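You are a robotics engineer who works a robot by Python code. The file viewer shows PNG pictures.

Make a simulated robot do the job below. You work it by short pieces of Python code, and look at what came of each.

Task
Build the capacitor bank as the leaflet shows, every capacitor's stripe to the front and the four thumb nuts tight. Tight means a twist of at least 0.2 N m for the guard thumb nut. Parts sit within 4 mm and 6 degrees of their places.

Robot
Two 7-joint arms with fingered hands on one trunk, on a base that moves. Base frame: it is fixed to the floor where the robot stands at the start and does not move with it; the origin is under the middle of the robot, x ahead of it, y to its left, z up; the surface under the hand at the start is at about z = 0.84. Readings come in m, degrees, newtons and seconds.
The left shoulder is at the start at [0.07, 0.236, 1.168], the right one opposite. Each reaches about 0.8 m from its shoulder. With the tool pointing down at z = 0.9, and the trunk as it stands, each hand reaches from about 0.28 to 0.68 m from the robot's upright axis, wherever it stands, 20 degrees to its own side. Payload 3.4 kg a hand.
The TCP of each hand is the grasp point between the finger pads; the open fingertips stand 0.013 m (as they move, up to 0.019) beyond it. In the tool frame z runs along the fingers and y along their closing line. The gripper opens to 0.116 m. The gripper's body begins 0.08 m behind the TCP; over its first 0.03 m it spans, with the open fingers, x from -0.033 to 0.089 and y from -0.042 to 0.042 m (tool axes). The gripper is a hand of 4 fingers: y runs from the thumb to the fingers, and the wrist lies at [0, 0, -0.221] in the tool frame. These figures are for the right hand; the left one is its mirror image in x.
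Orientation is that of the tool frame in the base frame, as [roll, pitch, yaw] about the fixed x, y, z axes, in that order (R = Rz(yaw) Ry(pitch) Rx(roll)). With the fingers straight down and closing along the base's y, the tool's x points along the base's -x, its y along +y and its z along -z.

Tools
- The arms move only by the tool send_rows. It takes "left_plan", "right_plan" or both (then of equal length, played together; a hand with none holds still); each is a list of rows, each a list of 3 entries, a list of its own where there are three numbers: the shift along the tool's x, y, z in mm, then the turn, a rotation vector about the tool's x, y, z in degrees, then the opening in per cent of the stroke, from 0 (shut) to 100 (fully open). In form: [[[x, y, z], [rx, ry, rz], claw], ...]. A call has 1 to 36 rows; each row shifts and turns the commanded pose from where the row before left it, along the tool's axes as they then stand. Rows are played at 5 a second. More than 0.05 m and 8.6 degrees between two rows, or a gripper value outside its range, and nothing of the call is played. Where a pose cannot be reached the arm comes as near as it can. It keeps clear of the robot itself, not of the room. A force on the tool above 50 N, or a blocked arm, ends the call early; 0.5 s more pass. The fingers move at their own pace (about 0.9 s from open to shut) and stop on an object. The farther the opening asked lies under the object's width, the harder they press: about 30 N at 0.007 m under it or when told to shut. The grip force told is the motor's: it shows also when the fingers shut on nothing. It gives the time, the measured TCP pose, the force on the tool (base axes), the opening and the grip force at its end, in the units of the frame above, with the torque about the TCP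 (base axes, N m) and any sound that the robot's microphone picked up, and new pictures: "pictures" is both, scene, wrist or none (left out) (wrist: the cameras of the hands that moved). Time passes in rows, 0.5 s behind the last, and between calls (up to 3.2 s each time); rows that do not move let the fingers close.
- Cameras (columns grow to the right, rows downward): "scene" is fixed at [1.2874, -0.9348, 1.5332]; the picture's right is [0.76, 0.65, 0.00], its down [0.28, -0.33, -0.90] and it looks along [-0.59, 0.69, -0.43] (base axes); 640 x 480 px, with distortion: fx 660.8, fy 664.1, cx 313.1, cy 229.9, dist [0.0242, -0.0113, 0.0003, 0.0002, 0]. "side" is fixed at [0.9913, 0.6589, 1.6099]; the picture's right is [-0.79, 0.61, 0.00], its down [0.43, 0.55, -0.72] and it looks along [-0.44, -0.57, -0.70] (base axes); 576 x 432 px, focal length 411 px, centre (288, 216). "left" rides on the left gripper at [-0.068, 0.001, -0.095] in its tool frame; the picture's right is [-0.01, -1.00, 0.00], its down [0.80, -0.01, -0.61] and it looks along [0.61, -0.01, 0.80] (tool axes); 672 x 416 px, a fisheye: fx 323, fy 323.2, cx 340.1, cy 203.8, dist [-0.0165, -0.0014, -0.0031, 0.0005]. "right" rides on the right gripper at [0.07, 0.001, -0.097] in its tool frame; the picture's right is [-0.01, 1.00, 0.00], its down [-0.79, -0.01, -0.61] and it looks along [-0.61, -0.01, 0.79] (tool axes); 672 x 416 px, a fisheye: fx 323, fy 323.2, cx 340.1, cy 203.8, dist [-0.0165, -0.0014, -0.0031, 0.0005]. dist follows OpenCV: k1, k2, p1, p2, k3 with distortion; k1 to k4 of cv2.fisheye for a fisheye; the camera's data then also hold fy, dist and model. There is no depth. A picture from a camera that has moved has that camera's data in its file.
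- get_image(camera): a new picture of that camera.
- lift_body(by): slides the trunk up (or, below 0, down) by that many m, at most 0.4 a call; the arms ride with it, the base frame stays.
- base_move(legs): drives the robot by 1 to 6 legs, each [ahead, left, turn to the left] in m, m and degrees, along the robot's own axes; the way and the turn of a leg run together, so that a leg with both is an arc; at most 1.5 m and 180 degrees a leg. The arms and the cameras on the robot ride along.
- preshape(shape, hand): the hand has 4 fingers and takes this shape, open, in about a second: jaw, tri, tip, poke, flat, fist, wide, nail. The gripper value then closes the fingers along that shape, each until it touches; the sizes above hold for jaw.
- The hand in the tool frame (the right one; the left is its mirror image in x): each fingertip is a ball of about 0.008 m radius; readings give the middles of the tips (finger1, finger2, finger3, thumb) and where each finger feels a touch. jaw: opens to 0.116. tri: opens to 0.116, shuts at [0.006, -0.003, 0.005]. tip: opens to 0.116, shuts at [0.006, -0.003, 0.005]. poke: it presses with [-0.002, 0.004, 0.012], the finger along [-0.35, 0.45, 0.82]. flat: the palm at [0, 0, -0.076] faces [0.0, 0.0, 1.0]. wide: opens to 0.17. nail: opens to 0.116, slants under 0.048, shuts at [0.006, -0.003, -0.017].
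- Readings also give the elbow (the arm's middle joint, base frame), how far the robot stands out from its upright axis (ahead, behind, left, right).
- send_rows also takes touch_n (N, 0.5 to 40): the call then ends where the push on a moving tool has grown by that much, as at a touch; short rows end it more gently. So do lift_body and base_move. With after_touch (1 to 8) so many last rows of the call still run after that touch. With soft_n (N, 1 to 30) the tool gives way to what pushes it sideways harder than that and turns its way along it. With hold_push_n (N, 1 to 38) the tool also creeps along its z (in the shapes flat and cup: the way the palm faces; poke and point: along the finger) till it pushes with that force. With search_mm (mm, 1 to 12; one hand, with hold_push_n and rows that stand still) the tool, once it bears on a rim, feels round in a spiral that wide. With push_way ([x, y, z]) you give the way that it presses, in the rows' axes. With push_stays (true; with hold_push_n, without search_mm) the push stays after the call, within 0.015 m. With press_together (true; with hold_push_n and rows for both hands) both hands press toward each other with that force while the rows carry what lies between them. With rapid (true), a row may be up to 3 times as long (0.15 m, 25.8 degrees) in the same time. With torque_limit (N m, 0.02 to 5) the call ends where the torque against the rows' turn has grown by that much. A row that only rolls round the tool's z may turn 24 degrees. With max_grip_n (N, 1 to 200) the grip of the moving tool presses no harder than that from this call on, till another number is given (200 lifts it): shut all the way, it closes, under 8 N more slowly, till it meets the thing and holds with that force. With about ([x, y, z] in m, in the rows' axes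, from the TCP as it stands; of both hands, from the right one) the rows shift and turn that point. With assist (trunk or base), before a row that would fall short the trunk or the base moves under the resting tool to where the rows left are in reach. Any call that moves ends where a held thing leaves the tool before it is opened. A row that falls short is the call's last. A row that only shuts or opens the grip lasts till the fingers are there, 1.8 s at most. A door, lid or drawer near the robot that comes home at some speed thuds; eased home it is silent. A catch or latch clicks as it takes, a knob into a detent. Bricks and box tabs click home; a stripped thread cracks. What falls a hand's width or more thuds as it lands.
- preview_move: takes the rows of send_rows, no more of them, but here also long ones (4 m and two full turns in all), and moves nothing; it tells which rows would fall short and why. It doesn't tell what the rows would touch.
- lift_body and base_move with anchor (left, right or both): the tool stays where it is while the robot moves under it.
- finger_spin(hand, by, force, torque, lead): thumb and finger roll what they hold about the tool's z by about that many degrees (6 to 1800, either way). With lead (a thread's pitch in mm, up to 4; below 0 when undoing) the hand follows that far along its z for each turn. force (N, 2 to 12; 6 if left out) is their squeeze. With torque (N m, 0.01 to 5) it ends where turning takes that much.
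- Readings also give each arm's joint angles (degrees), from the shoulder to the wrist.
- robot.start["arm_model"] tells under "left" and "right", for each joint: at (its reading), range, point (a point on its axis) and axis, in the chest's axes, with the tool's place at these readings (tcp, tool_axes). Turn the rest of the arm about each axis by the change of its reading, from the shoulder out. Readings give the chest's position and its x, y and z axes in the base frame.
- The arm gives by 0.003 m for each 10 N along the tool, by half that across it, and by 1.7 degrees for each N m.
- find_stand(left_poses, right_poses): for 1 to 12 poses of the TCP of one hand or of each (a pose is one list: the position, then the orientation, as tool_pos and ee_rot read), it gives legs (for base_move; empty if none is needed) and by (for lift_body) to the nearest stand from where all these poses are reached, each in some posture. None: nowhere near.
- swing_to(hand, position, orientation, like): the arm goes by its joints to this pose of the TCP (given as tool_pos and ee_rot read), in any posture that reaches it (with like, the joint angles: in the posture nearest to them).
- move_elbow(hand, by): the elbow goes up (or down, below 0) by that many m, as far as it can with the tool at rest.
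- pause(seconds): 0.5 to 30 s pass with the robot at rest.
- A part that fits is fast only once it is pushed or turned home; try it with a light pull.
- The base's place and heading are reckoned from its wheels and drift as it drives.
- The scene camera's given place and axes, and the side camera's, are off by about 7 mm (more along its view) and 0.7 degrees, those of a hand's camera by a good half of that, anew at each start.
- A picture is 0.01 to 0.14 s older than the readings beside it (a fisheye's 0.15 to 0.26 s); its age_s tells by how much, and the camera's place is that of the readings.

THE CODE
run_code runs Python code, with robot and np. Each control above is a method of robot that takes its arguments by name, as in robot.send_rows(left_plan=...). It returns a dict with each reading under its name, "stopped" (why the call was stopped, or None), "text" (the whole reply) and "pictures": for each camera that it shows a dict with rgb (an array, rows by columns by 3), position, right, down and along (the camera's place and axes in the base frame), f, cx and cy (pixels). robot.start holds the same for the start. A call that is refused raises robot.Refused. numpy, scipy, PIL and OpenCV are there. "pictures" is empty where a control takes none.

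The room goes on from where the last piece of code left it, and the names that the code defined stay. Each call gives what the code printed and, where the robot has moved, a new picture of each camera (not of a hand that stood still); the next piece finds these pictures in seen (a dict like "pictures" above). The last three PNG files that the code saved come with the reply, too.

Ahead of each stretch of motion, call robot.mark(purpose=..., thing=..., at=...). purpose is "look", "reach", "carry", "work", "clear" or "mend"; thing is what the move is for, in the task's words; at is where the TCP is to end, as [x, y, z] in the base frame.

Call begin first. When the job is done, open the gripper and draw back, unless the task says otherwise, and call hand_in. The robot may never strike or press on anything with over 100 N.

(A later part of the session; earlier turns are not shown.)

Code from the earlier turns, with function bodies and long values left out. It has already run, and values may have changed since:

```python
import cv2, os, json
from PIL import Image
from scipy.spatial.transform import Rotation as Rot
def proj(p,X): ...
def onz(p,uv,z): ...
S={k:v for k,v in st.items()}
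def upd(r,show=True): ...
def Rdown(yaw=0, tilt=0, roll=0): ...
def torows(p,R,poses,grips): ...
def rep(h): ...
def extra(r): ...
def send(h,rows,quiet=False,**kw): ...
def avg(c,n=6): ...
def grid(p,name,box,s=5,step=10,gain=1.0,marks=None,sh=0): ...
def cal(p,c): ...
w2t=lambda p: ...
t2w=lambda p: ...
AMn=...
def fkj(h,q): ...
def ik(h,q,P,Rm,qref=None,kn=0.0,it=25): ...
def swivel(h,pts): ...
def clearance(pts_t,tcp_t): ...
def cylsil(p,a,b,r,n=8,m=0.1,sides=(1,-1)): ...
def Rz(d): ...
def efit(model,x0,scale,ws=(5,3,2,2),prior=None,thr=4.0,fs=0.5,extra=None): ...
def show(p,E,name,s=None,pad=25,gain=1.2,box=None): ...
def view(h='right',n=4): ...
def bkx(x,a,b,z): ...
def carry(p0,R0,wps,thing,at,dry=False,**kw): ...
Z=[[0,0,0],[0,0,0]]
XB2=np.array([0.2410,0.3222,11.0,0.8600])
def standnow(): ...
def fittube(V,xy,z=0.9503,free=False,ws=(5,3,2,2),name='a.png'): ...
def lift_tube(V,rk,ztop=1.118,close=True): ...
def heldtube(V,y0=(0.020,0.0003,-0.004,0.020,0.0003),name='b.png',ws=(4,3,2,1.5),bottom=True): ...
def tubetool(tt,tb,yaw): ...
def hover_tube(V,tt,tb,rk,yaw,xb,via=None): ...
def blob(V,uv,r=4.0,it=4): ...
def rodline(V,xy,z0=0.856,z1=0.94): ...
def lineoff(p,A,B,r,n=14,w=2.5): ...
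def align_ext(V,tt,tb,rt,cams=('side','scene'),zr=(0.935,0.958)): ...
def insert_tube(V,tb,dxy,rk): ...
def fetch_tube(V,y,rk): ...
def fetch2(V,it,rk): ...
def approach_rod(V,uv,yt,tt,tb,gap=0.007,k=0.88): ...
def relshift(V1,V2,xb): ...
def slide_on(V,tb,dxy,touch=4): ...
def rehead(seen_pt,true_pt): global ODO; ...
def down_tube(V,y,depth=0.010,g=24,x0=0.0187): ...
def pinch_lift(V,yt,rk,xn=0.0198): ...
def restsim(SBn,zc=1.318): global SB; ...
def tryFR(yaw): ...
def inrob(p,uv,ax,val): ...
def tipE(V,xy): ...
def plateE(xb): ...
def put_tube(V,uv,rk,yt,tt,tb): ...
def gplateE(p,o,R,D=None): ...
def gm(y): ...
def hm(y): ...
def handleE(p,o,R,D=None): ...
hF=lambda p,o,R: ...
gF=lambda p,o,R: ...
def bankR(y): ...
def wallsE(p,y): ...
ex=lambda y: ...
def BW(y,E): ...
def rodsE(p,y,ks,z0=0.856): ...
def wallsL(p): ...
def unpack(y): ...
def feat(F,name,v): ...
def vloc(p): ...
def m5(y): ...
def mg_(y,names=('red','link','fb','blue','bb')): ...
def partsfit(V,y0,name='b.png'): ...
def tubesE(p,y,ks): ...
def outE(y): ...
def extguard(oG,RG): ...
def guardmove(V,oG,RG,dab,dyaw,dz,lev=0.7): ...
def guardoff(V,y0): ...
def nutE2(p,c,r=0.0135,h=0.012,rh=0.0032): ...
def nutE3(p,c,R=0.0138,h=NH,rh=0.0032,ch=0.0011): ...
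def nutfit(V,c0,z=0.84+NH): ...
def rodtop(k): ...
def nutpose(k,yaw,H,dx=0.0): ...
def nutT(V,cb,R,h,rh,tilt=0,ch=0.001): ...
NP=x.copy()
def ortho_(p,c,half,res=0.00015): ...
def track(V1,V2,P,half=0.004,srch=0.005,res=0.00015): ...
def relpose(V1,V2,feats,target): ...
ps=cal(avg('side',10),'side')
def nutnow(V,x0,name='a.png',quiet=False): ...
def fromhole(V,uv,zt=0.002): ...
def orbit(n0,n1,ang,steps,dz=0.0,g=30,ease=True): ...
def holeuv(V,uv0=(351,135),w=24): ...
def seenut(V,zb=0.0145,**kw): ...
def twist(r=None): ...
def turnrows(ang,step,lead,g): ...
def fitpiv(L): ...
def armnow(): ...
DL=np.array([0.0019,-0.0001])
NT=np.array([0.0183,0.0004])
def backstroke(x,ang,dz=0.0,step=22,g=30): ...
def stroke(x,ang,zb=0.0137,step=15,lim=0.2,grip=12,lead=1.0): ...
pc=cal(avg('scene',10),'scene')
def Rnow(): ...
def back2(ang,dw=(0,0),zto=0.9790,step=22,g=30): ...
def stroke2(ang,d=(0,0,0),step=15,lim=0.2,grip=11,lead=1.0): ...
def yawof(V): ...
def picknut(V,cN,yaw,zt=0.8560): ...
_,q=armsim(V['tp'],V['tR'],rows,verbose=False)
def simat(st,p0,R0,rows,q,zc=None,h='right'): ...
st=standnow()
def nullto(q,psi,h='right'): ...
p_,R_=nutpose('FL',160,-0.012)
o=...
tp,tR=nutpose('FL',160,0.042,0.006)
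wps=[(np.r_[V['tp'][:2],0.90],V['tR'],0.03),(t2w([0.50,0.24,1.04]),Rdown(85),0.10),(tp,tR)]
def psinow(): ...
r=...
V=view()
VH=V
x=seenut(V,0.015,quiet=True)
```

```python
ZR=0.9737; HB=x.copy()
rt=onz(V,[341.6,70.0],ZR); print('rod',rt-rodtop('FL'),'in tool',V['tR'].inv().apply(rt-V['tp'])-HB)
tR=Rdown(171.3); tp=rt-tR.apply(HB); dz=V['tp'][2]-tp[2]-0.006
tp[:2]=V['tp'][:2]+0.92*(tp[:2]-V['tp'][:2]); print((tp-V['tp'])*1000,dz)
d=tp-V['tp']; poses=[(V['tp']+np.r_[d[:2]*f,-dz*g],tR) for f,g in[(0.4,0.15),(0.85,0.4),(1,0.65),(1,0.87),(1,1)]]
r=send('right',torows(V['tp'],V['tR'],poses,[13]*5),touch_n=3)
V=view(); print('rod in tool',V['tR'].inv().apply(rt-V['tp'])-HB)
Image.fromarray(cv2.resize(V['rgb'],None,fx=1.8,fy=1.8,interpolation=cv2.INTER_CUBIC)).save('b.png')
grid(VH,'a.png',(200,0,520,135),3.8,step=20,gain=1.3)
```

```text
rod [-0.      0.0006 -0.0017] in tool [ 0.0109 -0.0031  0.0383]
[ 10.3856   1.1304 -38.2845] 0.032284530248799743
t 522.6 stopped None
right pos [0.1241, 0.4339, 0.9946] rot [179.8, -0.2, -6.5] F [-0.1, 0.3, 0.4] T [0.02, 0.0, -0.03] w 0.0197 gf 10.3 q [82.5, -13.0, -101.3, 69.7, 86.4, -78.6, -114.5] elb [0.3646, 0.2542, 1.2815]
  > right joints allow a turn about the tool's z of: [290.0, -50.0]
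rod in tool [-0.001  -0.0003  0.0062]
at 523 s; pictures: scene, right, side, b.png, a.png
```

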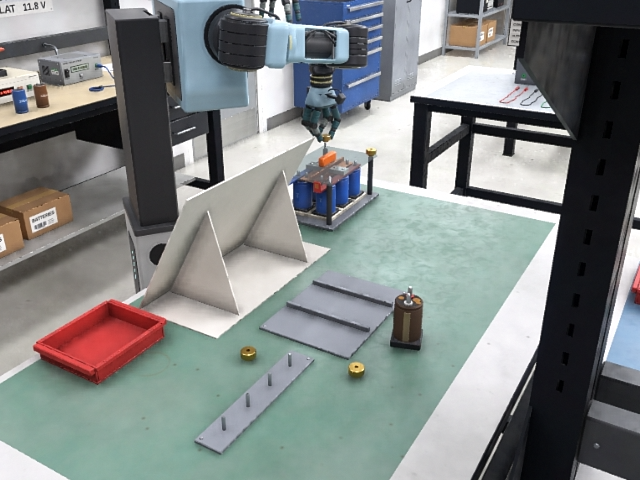

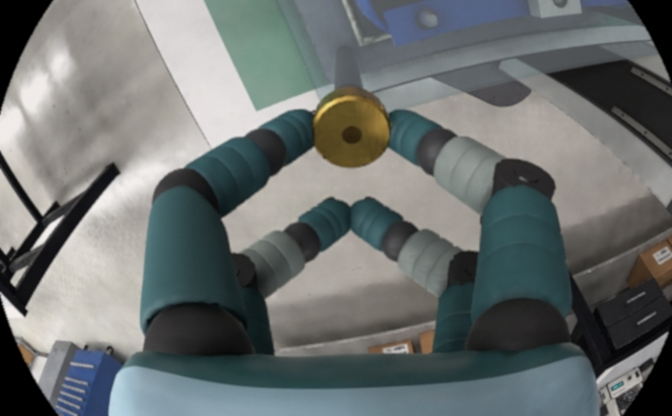

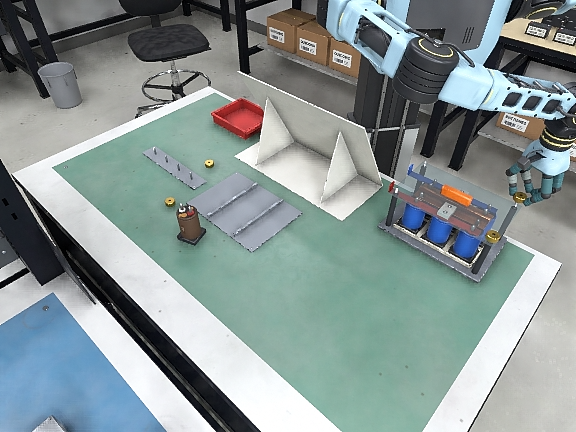

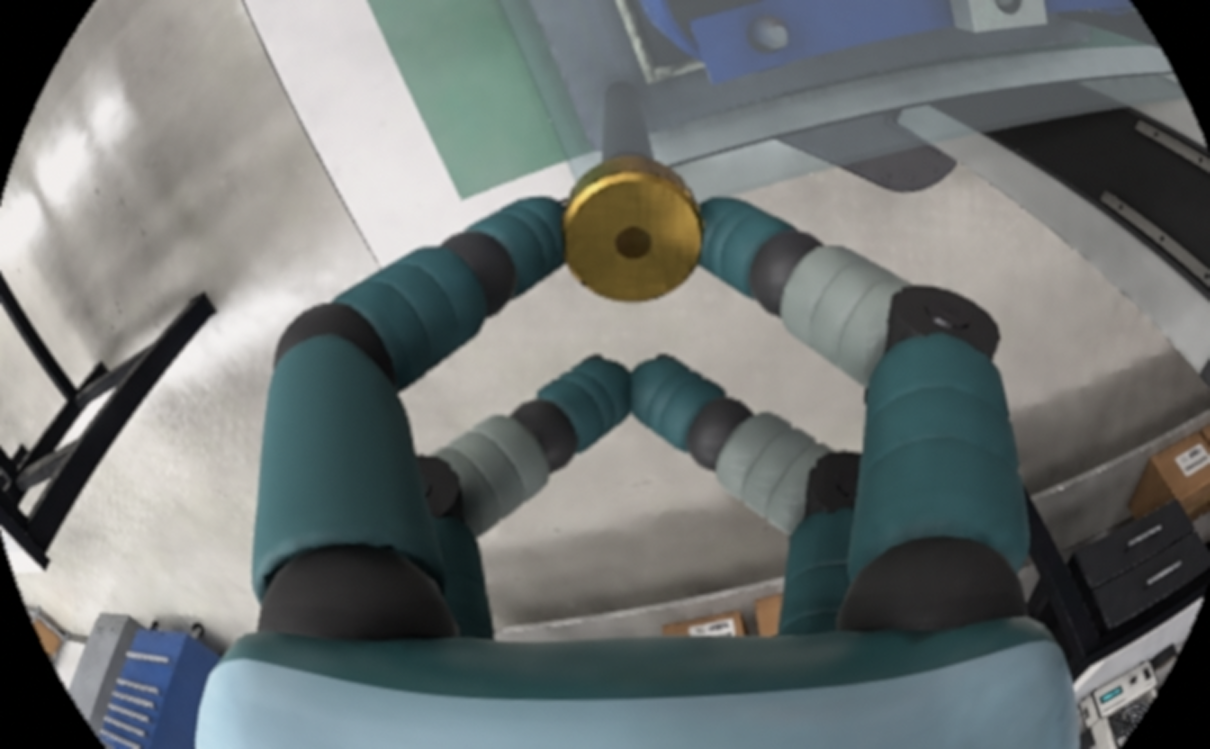

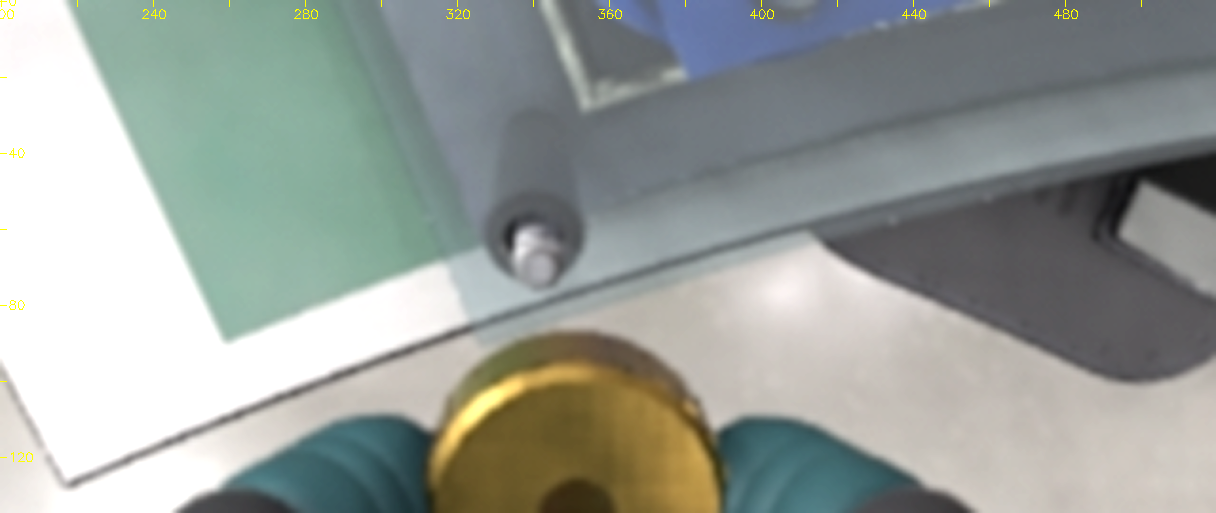

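```python
F=[((259,89.5),0.8405,0.008),((353.5,28),0.852,0.006),((381,20.5),0.943,0.0035),((341,29),0.847,0.007)]
feats=[(np.ravel(onz(VH,uv,z)),h) for uv,z,h in F]
rt2=relpose(VH,V,feats,rt); print('rod in tool',V['tR'].inv().apply(rt2-V['tp'])-HB)
d=relshift(VH,V,XB2); print(d,V['tR'].inv().apply(rt+d-V['tp'])-HB)
def tubeoff(V,rt,z0,z1):
    n=V['tR'].apply([0,1,0]); n[2]=0
    return efit(lambda y:[(V,cylsil(V,np.r_[rt[:2],z0]+n*y[0],np.r_[rt[:2],z1]+n*y[0],y[1],8))],[0,0.007],[1e-3]*2,ws=(3,2,2),thr=2)
print(tubeoff(VH,rt,0.89,0.925),tubeoff(V,rt,0.89,0.925))
```

```text
[0.2104 0.4729 0.8405] [ 2.85 -1.95] 1.0
[0.2326 0.3723 0.852 ] [ 2.4  -1.05] 0.96
[0.2424 0.3565 0.943 ] [ 2.4 -1.5] 0.59
[0.2348 0.3824 0.847 ] [ 2.1 -0.9] 0.96
x [ 1.78 -0.56 -1.26 -0.2  -0.13 -0.01] res [-0.3  0.3  0.   0.1  0.2 -0.3]
rod in tool [0.0009 0.0001 0.0074]
fit n=18/38 med|r|=0.22 inl=0.89 sd [0.0004 0.0002 0.001 ]
[ 0.0008 -0.0014 -0.0003] [-0.0001  0.001   0.0065]
fit n=16/16 med|r|=0.10 inl=1.00 sd [0.0001 0.0001]
fit n=16/16 med|r|=0.07 inl=1.00 sd [0.0001 0.0001]
[-0.0005  0.007 ] [0.0005 0.0074]
at 523 s; pictures: none, as the robot has not moved
```

```python
z1=S['right_tool_pos'][2]
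r=send('right',[[[0.1,0.5,2.5],[0,0,0],13]]+[[[0,0,2.0],[0,0,0],13]]*4+[[[0,0,1.2],[0,0,0],13]]*5,touch_n=3); print('sank',(z1-S['right_tool_pos'][2])*1000,S['right_fingertips'],r.get('right_touch')); twist(r)
V=view()
def seetilt(V):
    x0=fromhole(V,holeuv(V),0.0027)
    x=efit(lambda x:[(V,nutT(V,[x[0],x[1],x[2]],*NP[2:],tilt=x[3]))],[*x0,0],[1e-3]*3+[1],ws=(4,3,2,2),prior=[.003,.003,.001,8]); print('nut',x,'z',(V['tp']+V['tR'].apply(x[:3]))[2])
    show(V,nutT(V,x[:3],*NP[2:],tilt=x[3]),'a.png',pad=40,gain=1.5); return x
x=seetilt(V)
```

```text
t 525.2 stopped stopped in row 10 (right hand): the force on the tool changed by as much as was asked; the commanded pose now lies on the row's line, as far along as the tool got
right pos [0.1234, 0.4339, 0.9809] rot [179.8, -0.2, -6.5] F [-1.7, 1.0, -0.3] T [0.01, 0.05, -0.03] w 0.0196 gf 10.3 q [80.9, -13.4, -102.4, 68.6, 85.3, -77.4, -114.8] elb [0.3607, 0.2499, 1.2738]
  > right joints allow a turn about the tool's z of: [290.0, -50.0]
  > stopped in row 10 (right hand): the force on the tool changed by as much as was asked; the commanded pose now lies on the row's line, as far along as the tool got
sank 13.700000000000045 [[0.018, 0.0188, 0.0039], [-0.0186, 0.0074, -0.0005], [-0.0189, -0.006, -0.0009], [0.0189, -0.0185, 0.0036]] [[0.019, 0.0131, 0.0043], None, None, [0.019, -0.0129, 0.0038]]
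  force in tool [-1.8 -0.8  0.3] twist on the hand about the nut -0.045
fit n=52/48 med|r|=0.13 inl=0.87 sd [0.0002 0.0001 0.0003 0.6418]
nut [ 0.0176  0.0006  0.0151 -0.4215] z 0.965236154017641
a.png box (275, 48, 425, 208) s 5.625
at 525 s; pictures: scene, right, side, a.png
```

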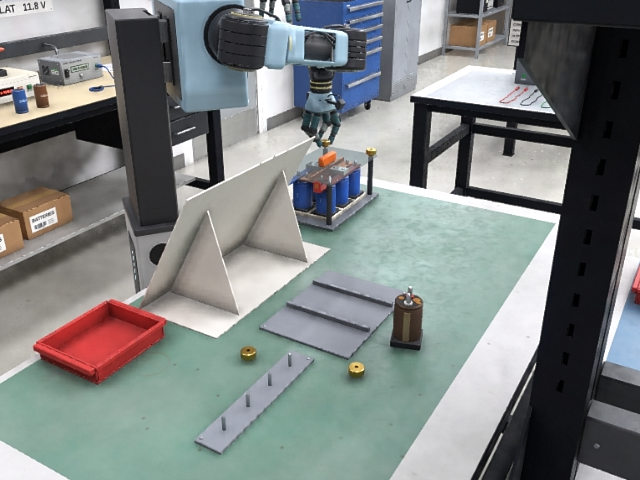

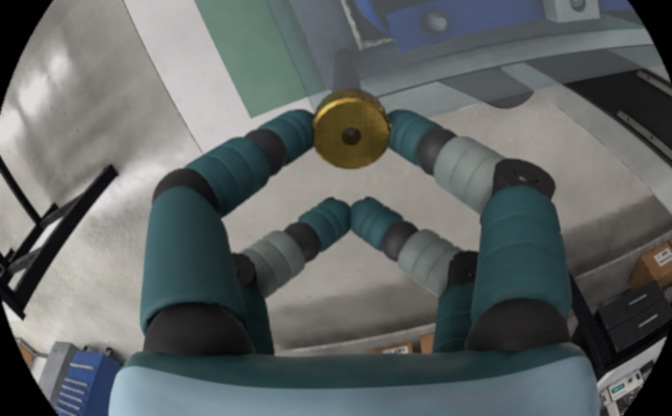

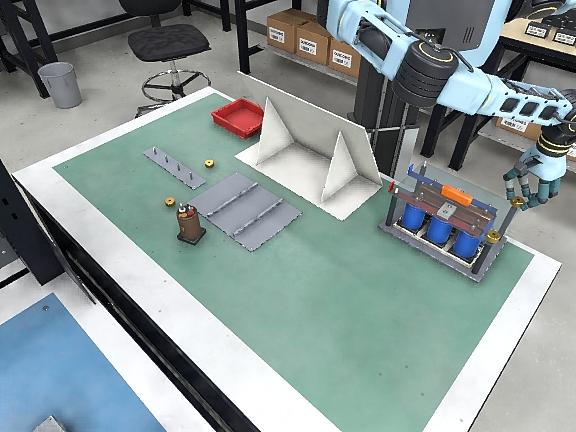

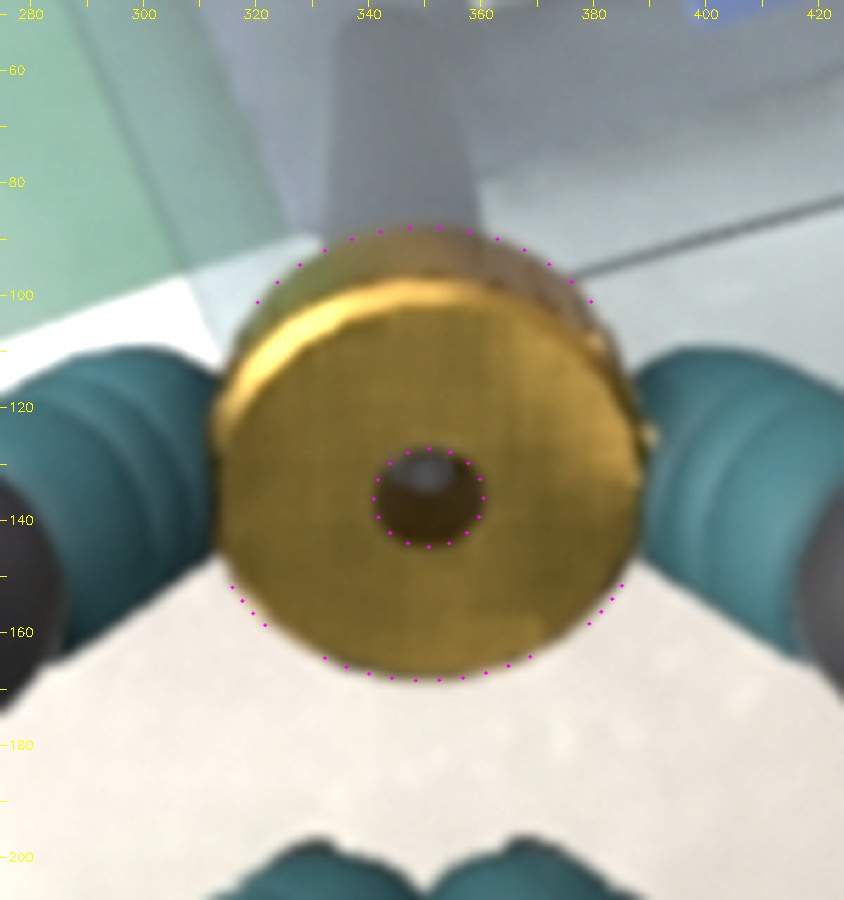

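```python
st=standnow(); o=simat(st,V['tp'],V['tR'],orbit(NT,NT,265,18),np.array(S['right_joint angles'])); print(o[[0,6,12,-1]].round())
assert o[:,0].min()>50
def turn(ang,step=15,lim=0.2,lead=1.0,g=13,d=(0,0),piv=None):
    rows=turnrows(ang,step,lead,g); kw=dict(rapid=True) if step>8.6 else {}
    rows[0][0][0]+=float(d[0]); rows[0][0][1]+=float(d[1]); y0=S['right_ee_rot'][2]
    r=send('right',rows,about=[*map(float,(NT+DL) if piv is None else piv),0.0],torque_limit=lim,quiet=True,**kw); a=round((y0-S['right_ee_rot'][2]+10)%360-10,1)
    print('  turned',a,r['stopped'],S['right_tool_pos'],'F',S['right_ft_force'],'T',S['right_wrist_torque'],'q',S['right_joint angles'],r.get('right_touch')); r['twist']=twist(r); r['turned']=a; return r
robot.mark(purpose='work',thing='thumb nut',at=[0.1234,0.4339,0.977])
r=turn(262,step=12,lim=0.15,d=(-0.4,-0.2),piv=np.array([0.0198,0.0005])); TOT=r['turned']
V=view(); x=seenut(V,0.015); LOG=[(np.array(S['right_tool_pos']),S['right_ee_rot'][2],x)]; armnow()
```

```text
[[ 117.    3.  403.  163. 1269.   81.  -14. -102.   68.   86.  -78. -115.    0.]
 [ 112.    1.  409.  160. 1264.   80.  -12. -100.   66.   85.  -79.  -33.    0.]
 [ 106.   -2.  437.  147. 1258.   79.   -6.  -99.   76.   81.  -80.   64.    0.]
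 [  91.   -7.  430.  146. 1243.   75.   -7.  -95.   78.   76.  -84.  153.    0.]]
  turned 261.7 None [0.1441, 0.4096, 0.9807] F [-0.7, -0.5, -1.9] T [-0.05, 0.03, 0.07] q [73.9, -5.2, -94.6, 79.8, 74.6, -84.1, 149.8] [[0.0178, 0.0124, 0.0047], None, None, [0.0193, -0.0142, 0.0051]]
  force in tool [-0.5 -0.7  1.9] twist on the hand about the nut 0.057
fit n=50/48 med|r|=0.14 inl=0.90 sd [0.0001 0.0001 0.0003]
nut bottom centre in tool [ 0.0188 -0.0012  0.0159] z 0.9655394330450779
a.png box (270, 44, 419, 204) s 5.625
arm clearance mm 89 row 0 Dmax 0.480 q end [ 74.  -5. -94.  80.  75. -85. 150.] psi -9 elbow [0.4352 0.1439 1.2394]
at 530 s; pictures: scene, right, side, a.png
```

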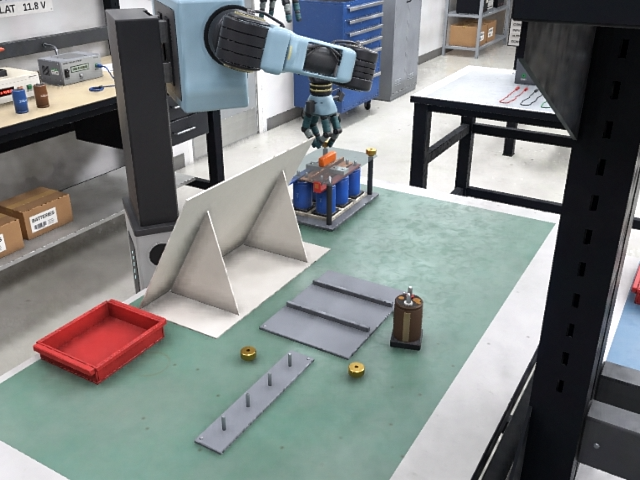

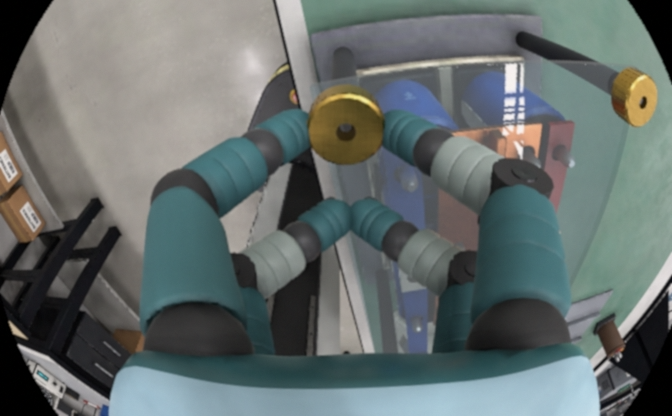

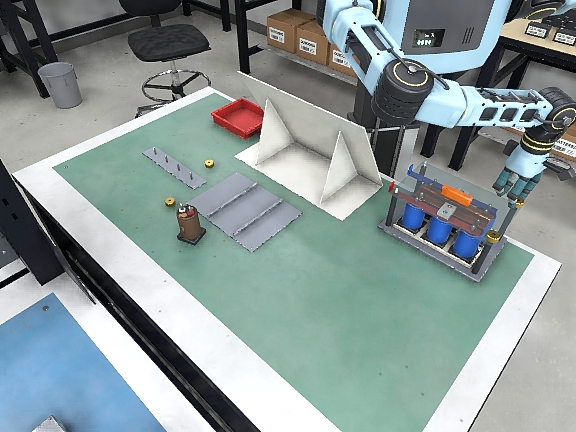

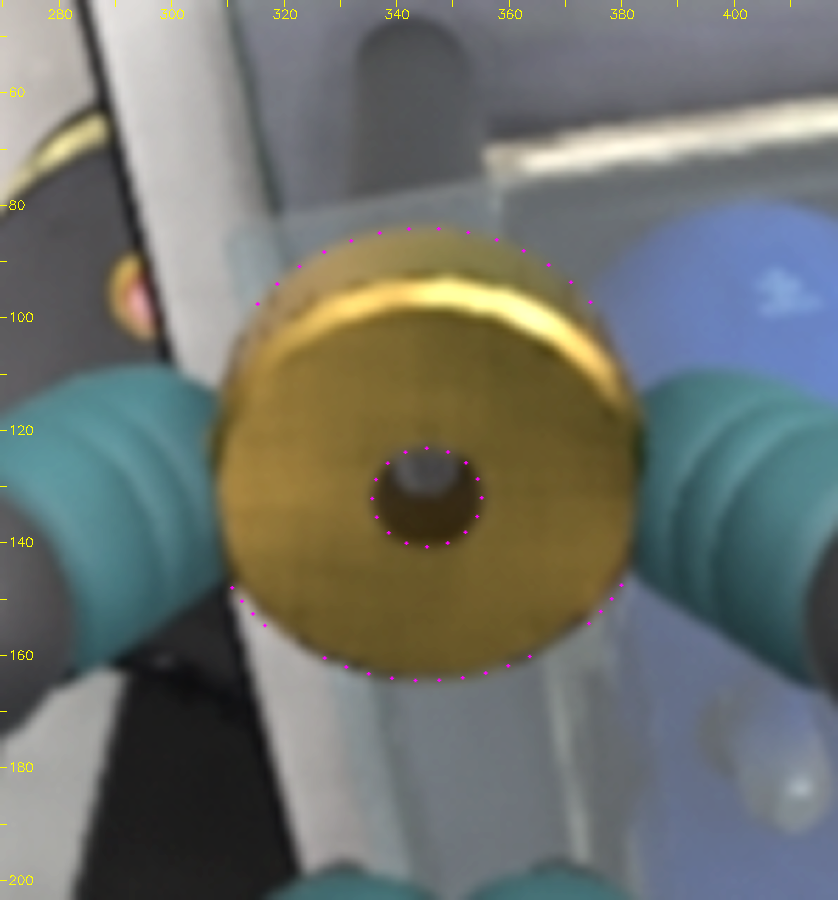

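```python
def back3(ang,d=(0,0),dz=0.0,step=22,g=30):
    n=int(np.ceil(abs(ang)/step+0.9)); rows=[Z+[g]]+orbit(NT+DL+np.array(d),NT+DL,-abs(ang),n,dz=dz,g=g)
    r=send('right',rows,rapid=True,quiet=True); print('back',r['stopped'],S['right_tool_pos'],S['right_ee_rot'],S['right_ft_force'],'q',S['right_joint angles'],r.get('right_touch')); return r
def cycle(ang,x,grip=11,g=13,step=15,lim=0.15,ang2=None,wait=2):
    global V,TOT
    gap=max(1240-TOT,0)/360*0.001
    r=back3(ang,(x[:2]-NT)*0.4,dz=float(np.clip(x[2]+gap-0.0175,-0.002,0.0015))); assert not r['stopped']
    V=view(); x=seenut(V,0.016,quiet=True); LOG.append((np.array(S['right_tool_pos']),S['right_ee_rot'][2],x))
    zt=max(0.0142,0.0160-gap); d=np.r_[(x[:2]-NT)*0.45,np.clip((x[2]-zt)*0.7,-0.0015,0.0015)]*1000; assert abs(d).max()<3
    r=send('right',[[[*map(float,d)],[0,0,0],20]]+[Z+[g]]*wait,max_grip_n=grip,quiet=True); print('  pinch',d.round(1),'gf',S['right_grip_force'],S['right_tool_pos'],S['right_fingertips'][0],r.get('right_touch')); twist(r)
    if ang2==0: V=view(); return r,seenut(V,0.015)
    r=turn(ang2 or ang,step=step,lim=lim,g=g); TOT+=r['turned']; print('TOT',TOT)
    V=view(); x=seenut(V,0.015); LOG.append((np.array(S['right_tool_pos']),S['right_ee_rot'][2],x)); return r,x
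r,x=cycle(295,x)
if not r['stopped'] and np.linalg.norm(S['right_ft_force'])<7: r,x=cycle(295,x)
armnow(); s_=fitpiv(LOG)
```

```text
back None [0.1241, 0.4227, 0.9789] [179.9, -0.1, 26.9] [-0.6, 0.5, -0.3] q [81.3, -11.3, -102.6, 73.3, 84.7, -77.1, -145.5] None
fit n=51/48 med|r|=0.20 inl=0.88 sd [0.0001 0.0001 0.0003]
nut bottom centre in tool [ 0.0163 -0.0001  0.0152] z 0.9644653033432531
  pinch [-0.9 -0.2  0.7] gf 11.4 [0.1236, 0.4227, 0.9783] [0.0183, 0.019, 0.0052] [[0.0175, 0.0151, 0.0043], None, None, [0.0184, -0.0124, 0.0033]]
  force in tool [ 0.9  0.8 -0.1] twist on the hand about the nut 0.085
  turned 295.1 None [0.1412, 0.4112, 0.978] F [-1.0, 1.9, -2.0] T [-0.07, 0.0, 0.03] q [73.3, -5.7, -94.8, 79.3, 73.9, -84.1, 150.0] [[0.0181, 0.0124, 0.0047], None, None, [0.0185, -0.0129, 0.0055]]
  force in tool [ 1.9 -1.   2. ] twist on the hand about the nut 0.013
TOT 556.8
fit n=51/48 med|r|=0.20 inl=0.96 sd [0.0002 0.0001 0.0004]
nut bottom centre in tool [0.0181 0.0003 0.0154] z 0.9644320862812306
a.png box (274, 46, 424, 206) s 5.625
back None [0.1259, 0.4222, 0.9785] [179.9, -0.2, 26.5] [-0.1, 0.3, 0.2] q [81.9, -11.7, -103.4, 73.1, 85.3, -76.6, -145.1] None
fit n=50/48 med|r|=0.19 inl=0.82 sd [0.0002 0.0001 0.0004]
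nut bottom centre in tool [0.0171 0.0001 0.0165] z 0.9631931624614418
  pinch [-0.5 -0.1  1.5] gf 5.6 [0.1245, 0.4225, 0.9771] [0.0194, 0.0207, 0.0055] [[0.0186, 0.0144, 0.0052], None, None, [0.0192, -0.0132, 0.0053]]
  force in tool [ 0.1  0.4 -0.1] twist on the hand about the nut 0.047
  turned 295.2 None [0.1421, 0.408, 0.9784] F [1.9, -5.0, -0.5] T [-0.1, -0.03, 0.0] q [74.3, -6.0, -95.4, 79.0, 75.2, -83.9, 150.5] [[0.0205, 0.0139, 0.0055], None, None, [0.0195, -0.0124, 0.0035]]
  force in tool [-5.   1.8  0.5] twist on the hand about the nut 0.033
TOT 852.0
fit n=50/48 med|r|=0.25 inl=0.94 sd [0.0002 0.0001 0.0004]
nut bottom centre in tool [0.0197 0.0008 0.0146] z 0.9638682482169486
a.png box (275, 43, 426, 204) s 5.590062111801243
arm clearance mm 89 row 0 Dmax 0.480 q end [ 74.  -6. -95.  80.  75. -84. 151.] psi -8 elbow [0.4331 0.1453 1.2402]
axis [0.1421 0.4307] delta [0.0023 0.0003] res mm [-0.4  0.1  1.4 -0.3  0.9 -0.8 -1.3  0.3 -0.6  0.8]
at 552 s; pictures: scene, side, a.png
```

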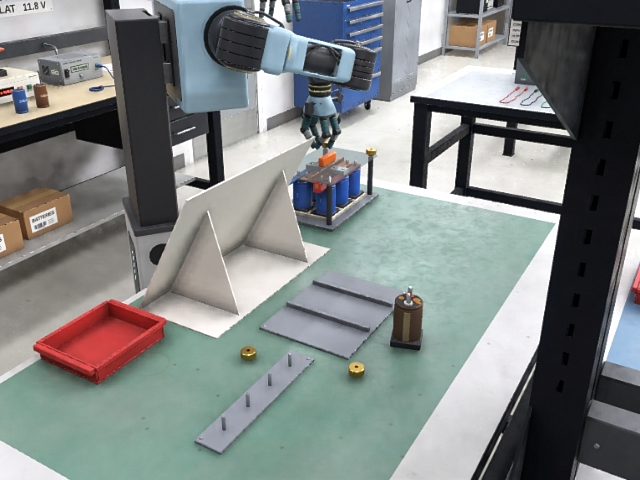

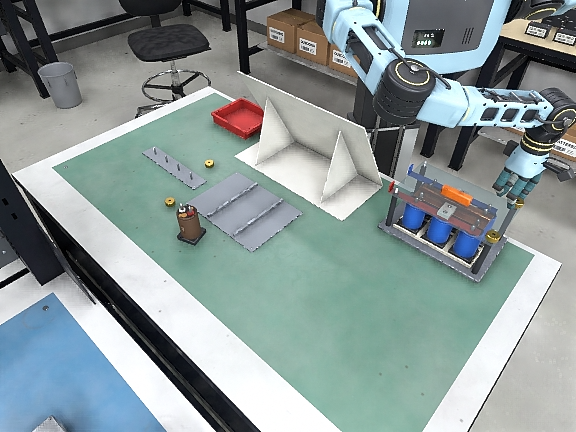

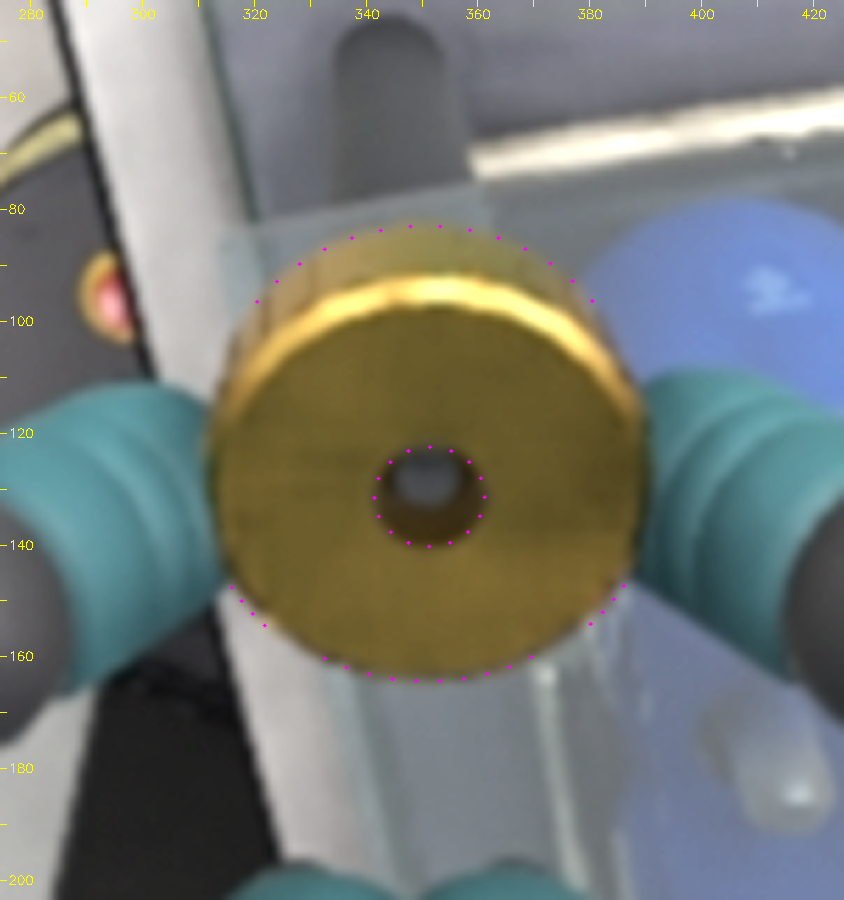

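```python
DL=np.array([0.0021,0.0001])
r,x=cycle(295,x,lim=0.13)
```

```text
back None [0.1222, 0.423, 0.9777] [179.8, -0.3, 26.7] [0.6, 0.9, -0.4] q [81.1, -12.2, -102.4, 72.2, 84.6, -77.6, -145.6] None
fit n=51/48 med|r|=0.25 inl=0.92 sd [0.0001 0.0001 0.0004]
nut bottom centre in tool [0.0187 0.0023 0.017 ] z 0.9629032091553057
  pinch [0.2 0.9 1.5] gf 11.0 [0.1226, 0.4223, 0.9755] [0.018, 0.02, 0.0044] [[0.0192, 0.0147, 0.0054], None, None, [0.0189, -0.0125, 0.0041]]
  force in tool [-0.6 -0.7 -0.1] twist on the hand about the nut 0.006
  turned 295.2 None [0.1427, 0.4092, 0.977] F [-1.0, -3.8, 0.2] T [-0.02, -0.03, 0.11] q [73.6, -6.1, -94.8, 78.4, 74.8, -84.1, 149.9] [[0.0197, 0.0154, 0.0039], None, None, [0.0193, -0.0121, 0.0038]]
  force in tool [-3.8 -1.1 -0.2] twist on the hand about the nut 0.090
TOT 1147.2
fit n=51/48 med|r|=0.21 inl=0.86 sd [0.0001 0.0001 0.0003]
nut bottom centre in tool [0.0185 0.0012 0.0146] z 0.962625950516884
a.png box (277, 46, 427, 207) s 5.590062111801243
at 563 s; pictures: scene, side, a.png
```

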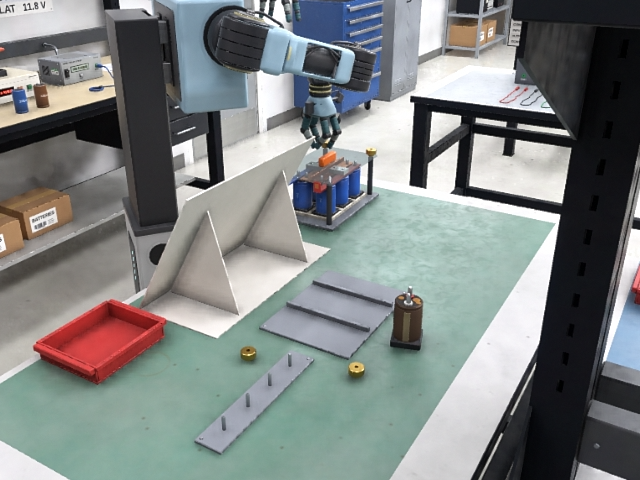

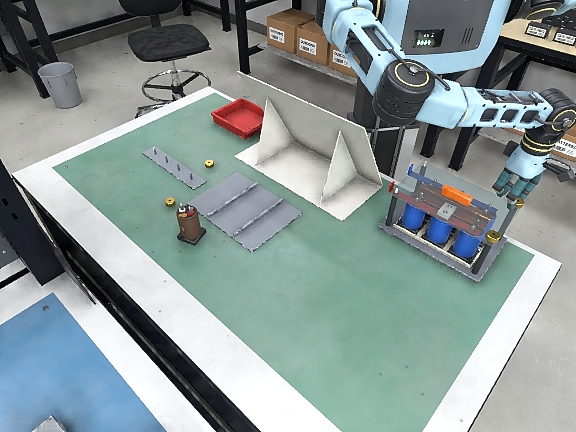

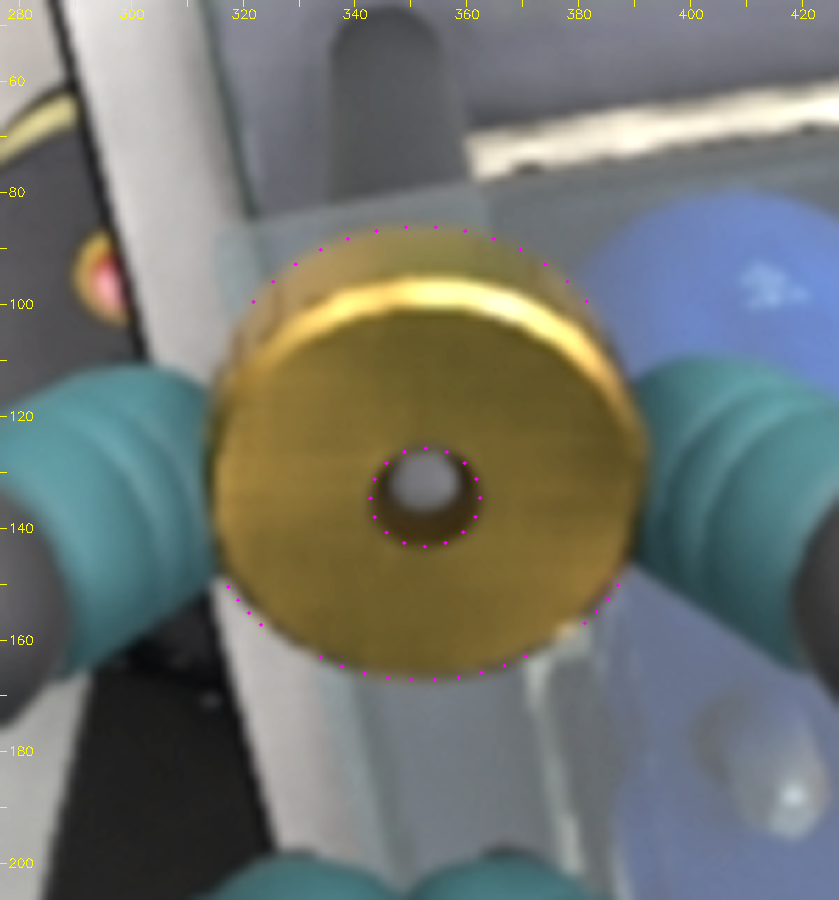

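```python
def firm(ang,x):
    global V
    r=back3(ang,(x[:2]-NT)*0.4,dz=float(np.clip(x[2]-0.0165,-0.002,0.0015))); assert not r['stopped']
    V=view(); x=seenut(V,0.016,quiet=True); LOG.append((np.array(S['right_tool_pos']),S['right_ee_rot'][2],x))
    d=np.r_[(x[:2]-[0.0178,0.0003])*0.6,np.clip((x[2]-0.0154)*0.7,-0.001,0.0015)]*1000; assert abs(d).max()<3
    r=send('right',[[[*map(float,d)],[0,0,0],20]]+[Z+[0]]*6,max_grip_n=40,quiet=True); print('  pinch',d.round(1),'gf',S['right_grip_force'],S['right_tool_pos'],S['right_fingertips'],r.get('right_touch')); twist(r)
    V=view(); return r,seenut(V,0.015)
def tighten(ang,x,lim,step=6):
    global V,TOT
    dx=float(np.clip((x[0]-0.0180)*700,-1,1)); n=int(np.ceil(ang/step)); y0=S['right_ee_rot'][2]
    rows=[[[dx/2 if i<2 else 0,0,0.01],[0,0,ang/n],0] for i in range(n)]
    r=send('right',rows,about=[*map(float,NT+DL),0.0],torque_limit=lim,quiet=True); a=round((y0-S['right_ee_rot'][2]+10)%360-10,1); TOT+=a
    print('  turned',a,TOT,r['stopped'],S['right_tool_pos'],'F',S['right_ft_force'],'T',S['right_wrist_torque'],'q7',S['right_joint angles'][6],r.get('right_touch')); r['twist']=twist(r)
    V=view(); return r,seenut(V,0.015)
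r,x=firm(190,x)
if abs(S['right_fingertips'][0][1]-S['right_fingertips'][3][1])<0.037: r,x=tighten(84,x,0.27)
```

```text
back None [0.1395, 0.451, 0.9809] [-179.8, -0.1, -78.7] [1.5, -0.3, -0.5] q [79.5, -12.5, -99.7, 65.2, 83.5, -79.0, -47.0] None
fit n=51/48 med|r|=0.24 inl=0.86 sd [0.0001 0.0001 0.0004]
nut bottom centre in tool [0.0198 0.0019 0.0179] z 0.9645589623396927
  pinch [1.2 0.9 1.5] gf 29.8 [0.1379, 0.4486, 0.977] [[0.0192, 0.0176, 0.0036], [-0.019, 0.0031, 0.0042], [-0.0196, -0.0061, 0.0044], [0.0188, -0.0167, 0.0032]] [[0.0174, 0.0141, 0.0041], None, None, [0.0189, -0.0121, 0.0025]]
  force in tool [-0.1 -0.3  0. ] twist on the hand about the nut 0.064
fit n=51/48 med|r|=0.19 inl=0.80 sd [0.0001 0.0001 0.0003]
nut bottom centre in tool [0.0175 0.0007 0.0161] z 0.9619181285006515
a.png box (276, 47, 424, 207) s 5.625
  turned 84.6 1231.8 None [0.1711, 0.4412, 0.9785] F [21.8, 13.7, -0.3] T [0.04, -0.18, -0.14] q7 39.9 [[0.0202, 0.0028, 0.0011], None, None, None]
  force in tool [-24.8   6.9   0.5] twist on the hand about the nut -0.014
fit n=20/48 med|r|=0.44 inl=0.55 sd [0.0003 0.0002 0.0008]
nut bottom centre in tool [ 0.0209 -0.0057  0.0144] z 0.9633330648647901
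a.png box (257, 39, 408, 201) s 5.555555555555555
at 573 s; pictures: scene, right, left, side, a.png
```

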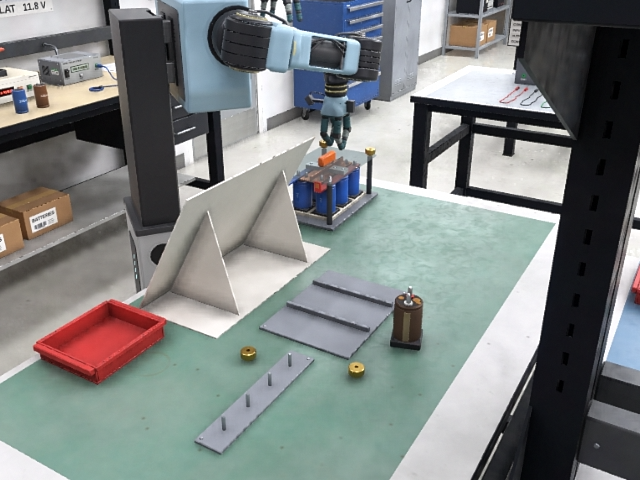

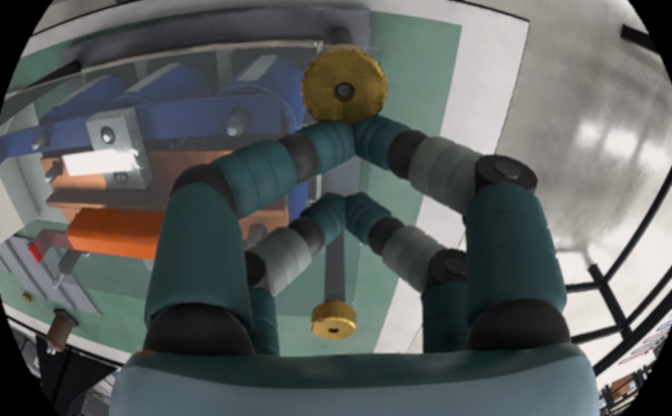

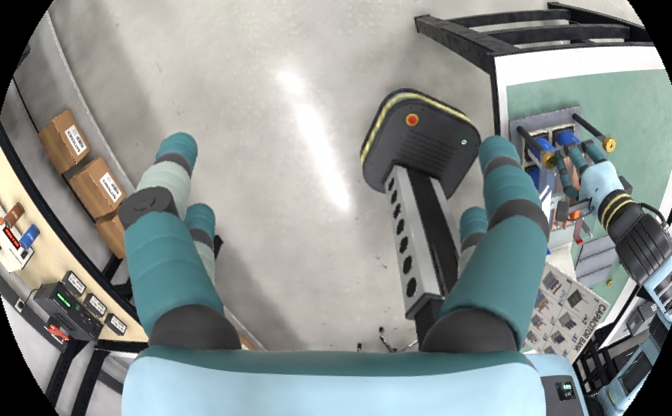

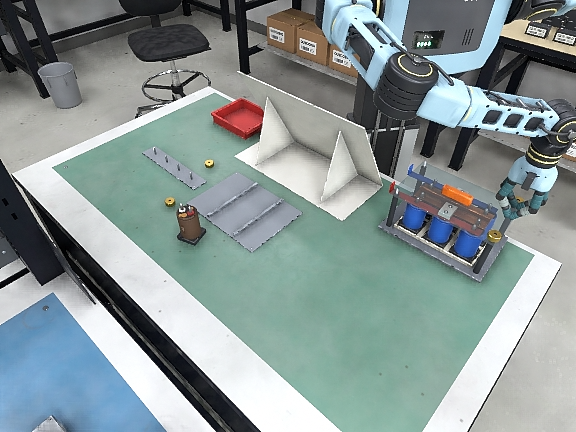

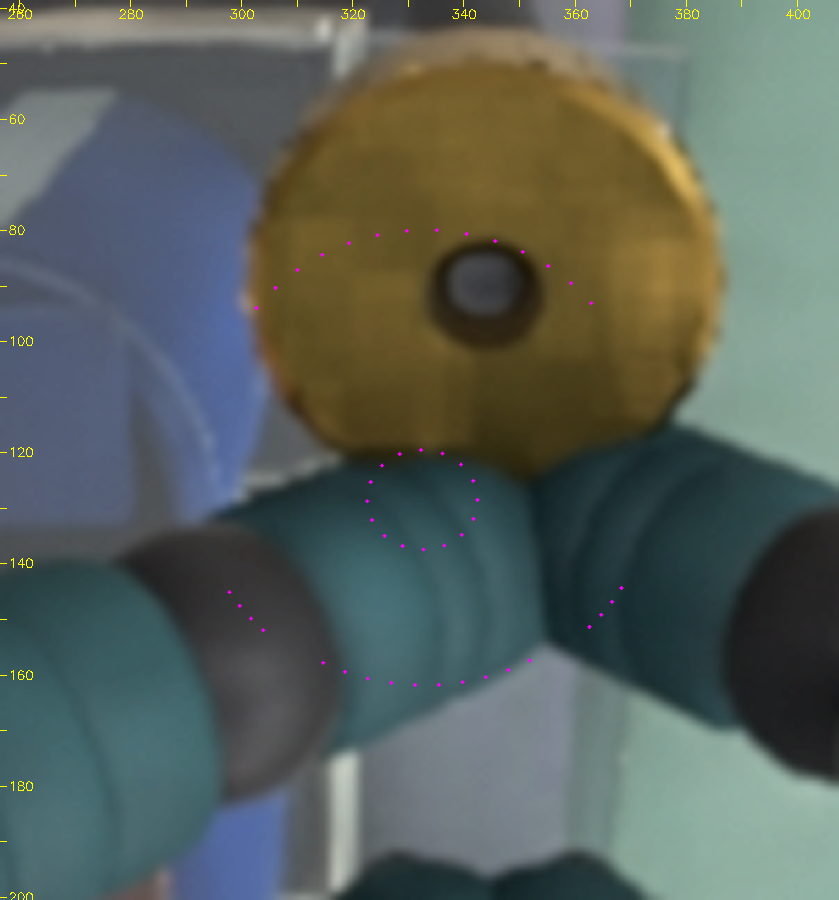

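```python
robot.mark(purpose='mend',thing='thumb nut',at=[0.1617,0.4365,0.978])
r=send('right',[[[0,0,-0.5],[0,0,0],8],[[0,0,-0.5],[0,0,0],15],[[0,0,0],[0,0,0],22],[[0,0,0],[0,0,0],30]]); print(S['right_fingertips'],r.get('right_touch'),S['robot x, y, heading'],S['chest position'])
V=view(); x=seenut(V,0.017); LOG.append((np.array(S['right_tool_pos']),S['right_ee_rot'][2],x)); s_=fitpiv(LOG)
ps2=cal(avg('side',10),'side'); pc2=cal(avg('scene',10),'scene')
E=plateE(XB2); show(ps2,E,'b.png',box=(365,150,530,295)); 
for p1,p2 in((ps,ps2),(pc,pc2)):
    for P in (bkx(XB2,0.085,0.13,-0.012),bkx(XB2,0.085,-0.13,-0.012)): print(track(p1,p2,P,0.015,0.008,0.0003))
```

```text
t 577.1 stopped None
right pos [0.1621, 0.4359, 0.979] rot [-179.6, 0.2, -162.6] F [-1.2, -0.9, -0.1] T [-0.01, 0.02, 0.01] w 0.034 gf 0.1 q [78.3, -6.0, -98.7, 73.5, 80.7, -79.9, 39.0] elb [0.3956, 0.2438, 1.2611]
  > right joints allow a turn about the tool's z of: [130.0, -210.0]
[[0.0188, 0.0245, 0.0047], [-0.0186, 0.0254, 0.0053], [-0.0185, -0.0244, 0.0049], [0.0186, -0.0252, 0.0054]] None [0.0916, 0.0178, 64.8] [0.0933, 0.0221, 1.3178]
fit n=50/48 med|r|=0.27 inl=0.82 sd [0.0002 0.0001 0.0004]
nut bottom centre in tool [0.0235 0.0012 0.0169] z 0.9612273765659626
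a.png box (277, 31, 427, 192) s 5.590062111801243
axis [0.1411 0.4298] delta [ 0.001  -0.0003] res mm [-0.7  0.4  1.8 -1.2  0.6 -0.5 -0.9 -0.7 -1.   1.1  0.5 -0.2 -2.   1.1 -0.9 -0.5  2.7  0.5]
b.png box (365, 150, 530, 295) s 6.206896551724138
(array([-0.0045,  0.0021,  0.    ]), np.float32(0.79174703))
(array([ 0.0003, -0.0006,  0.    ]), np.float32(0.70612586))
(array([-0.0036,  0.0015,  0.    ]), np.float32(0.9866588))
(array([0.0003, 0.0021, 0.    ]), np.float32(0.9421503))
at 577 s; pictures: scene, right, left, side, a.png, b.png
```

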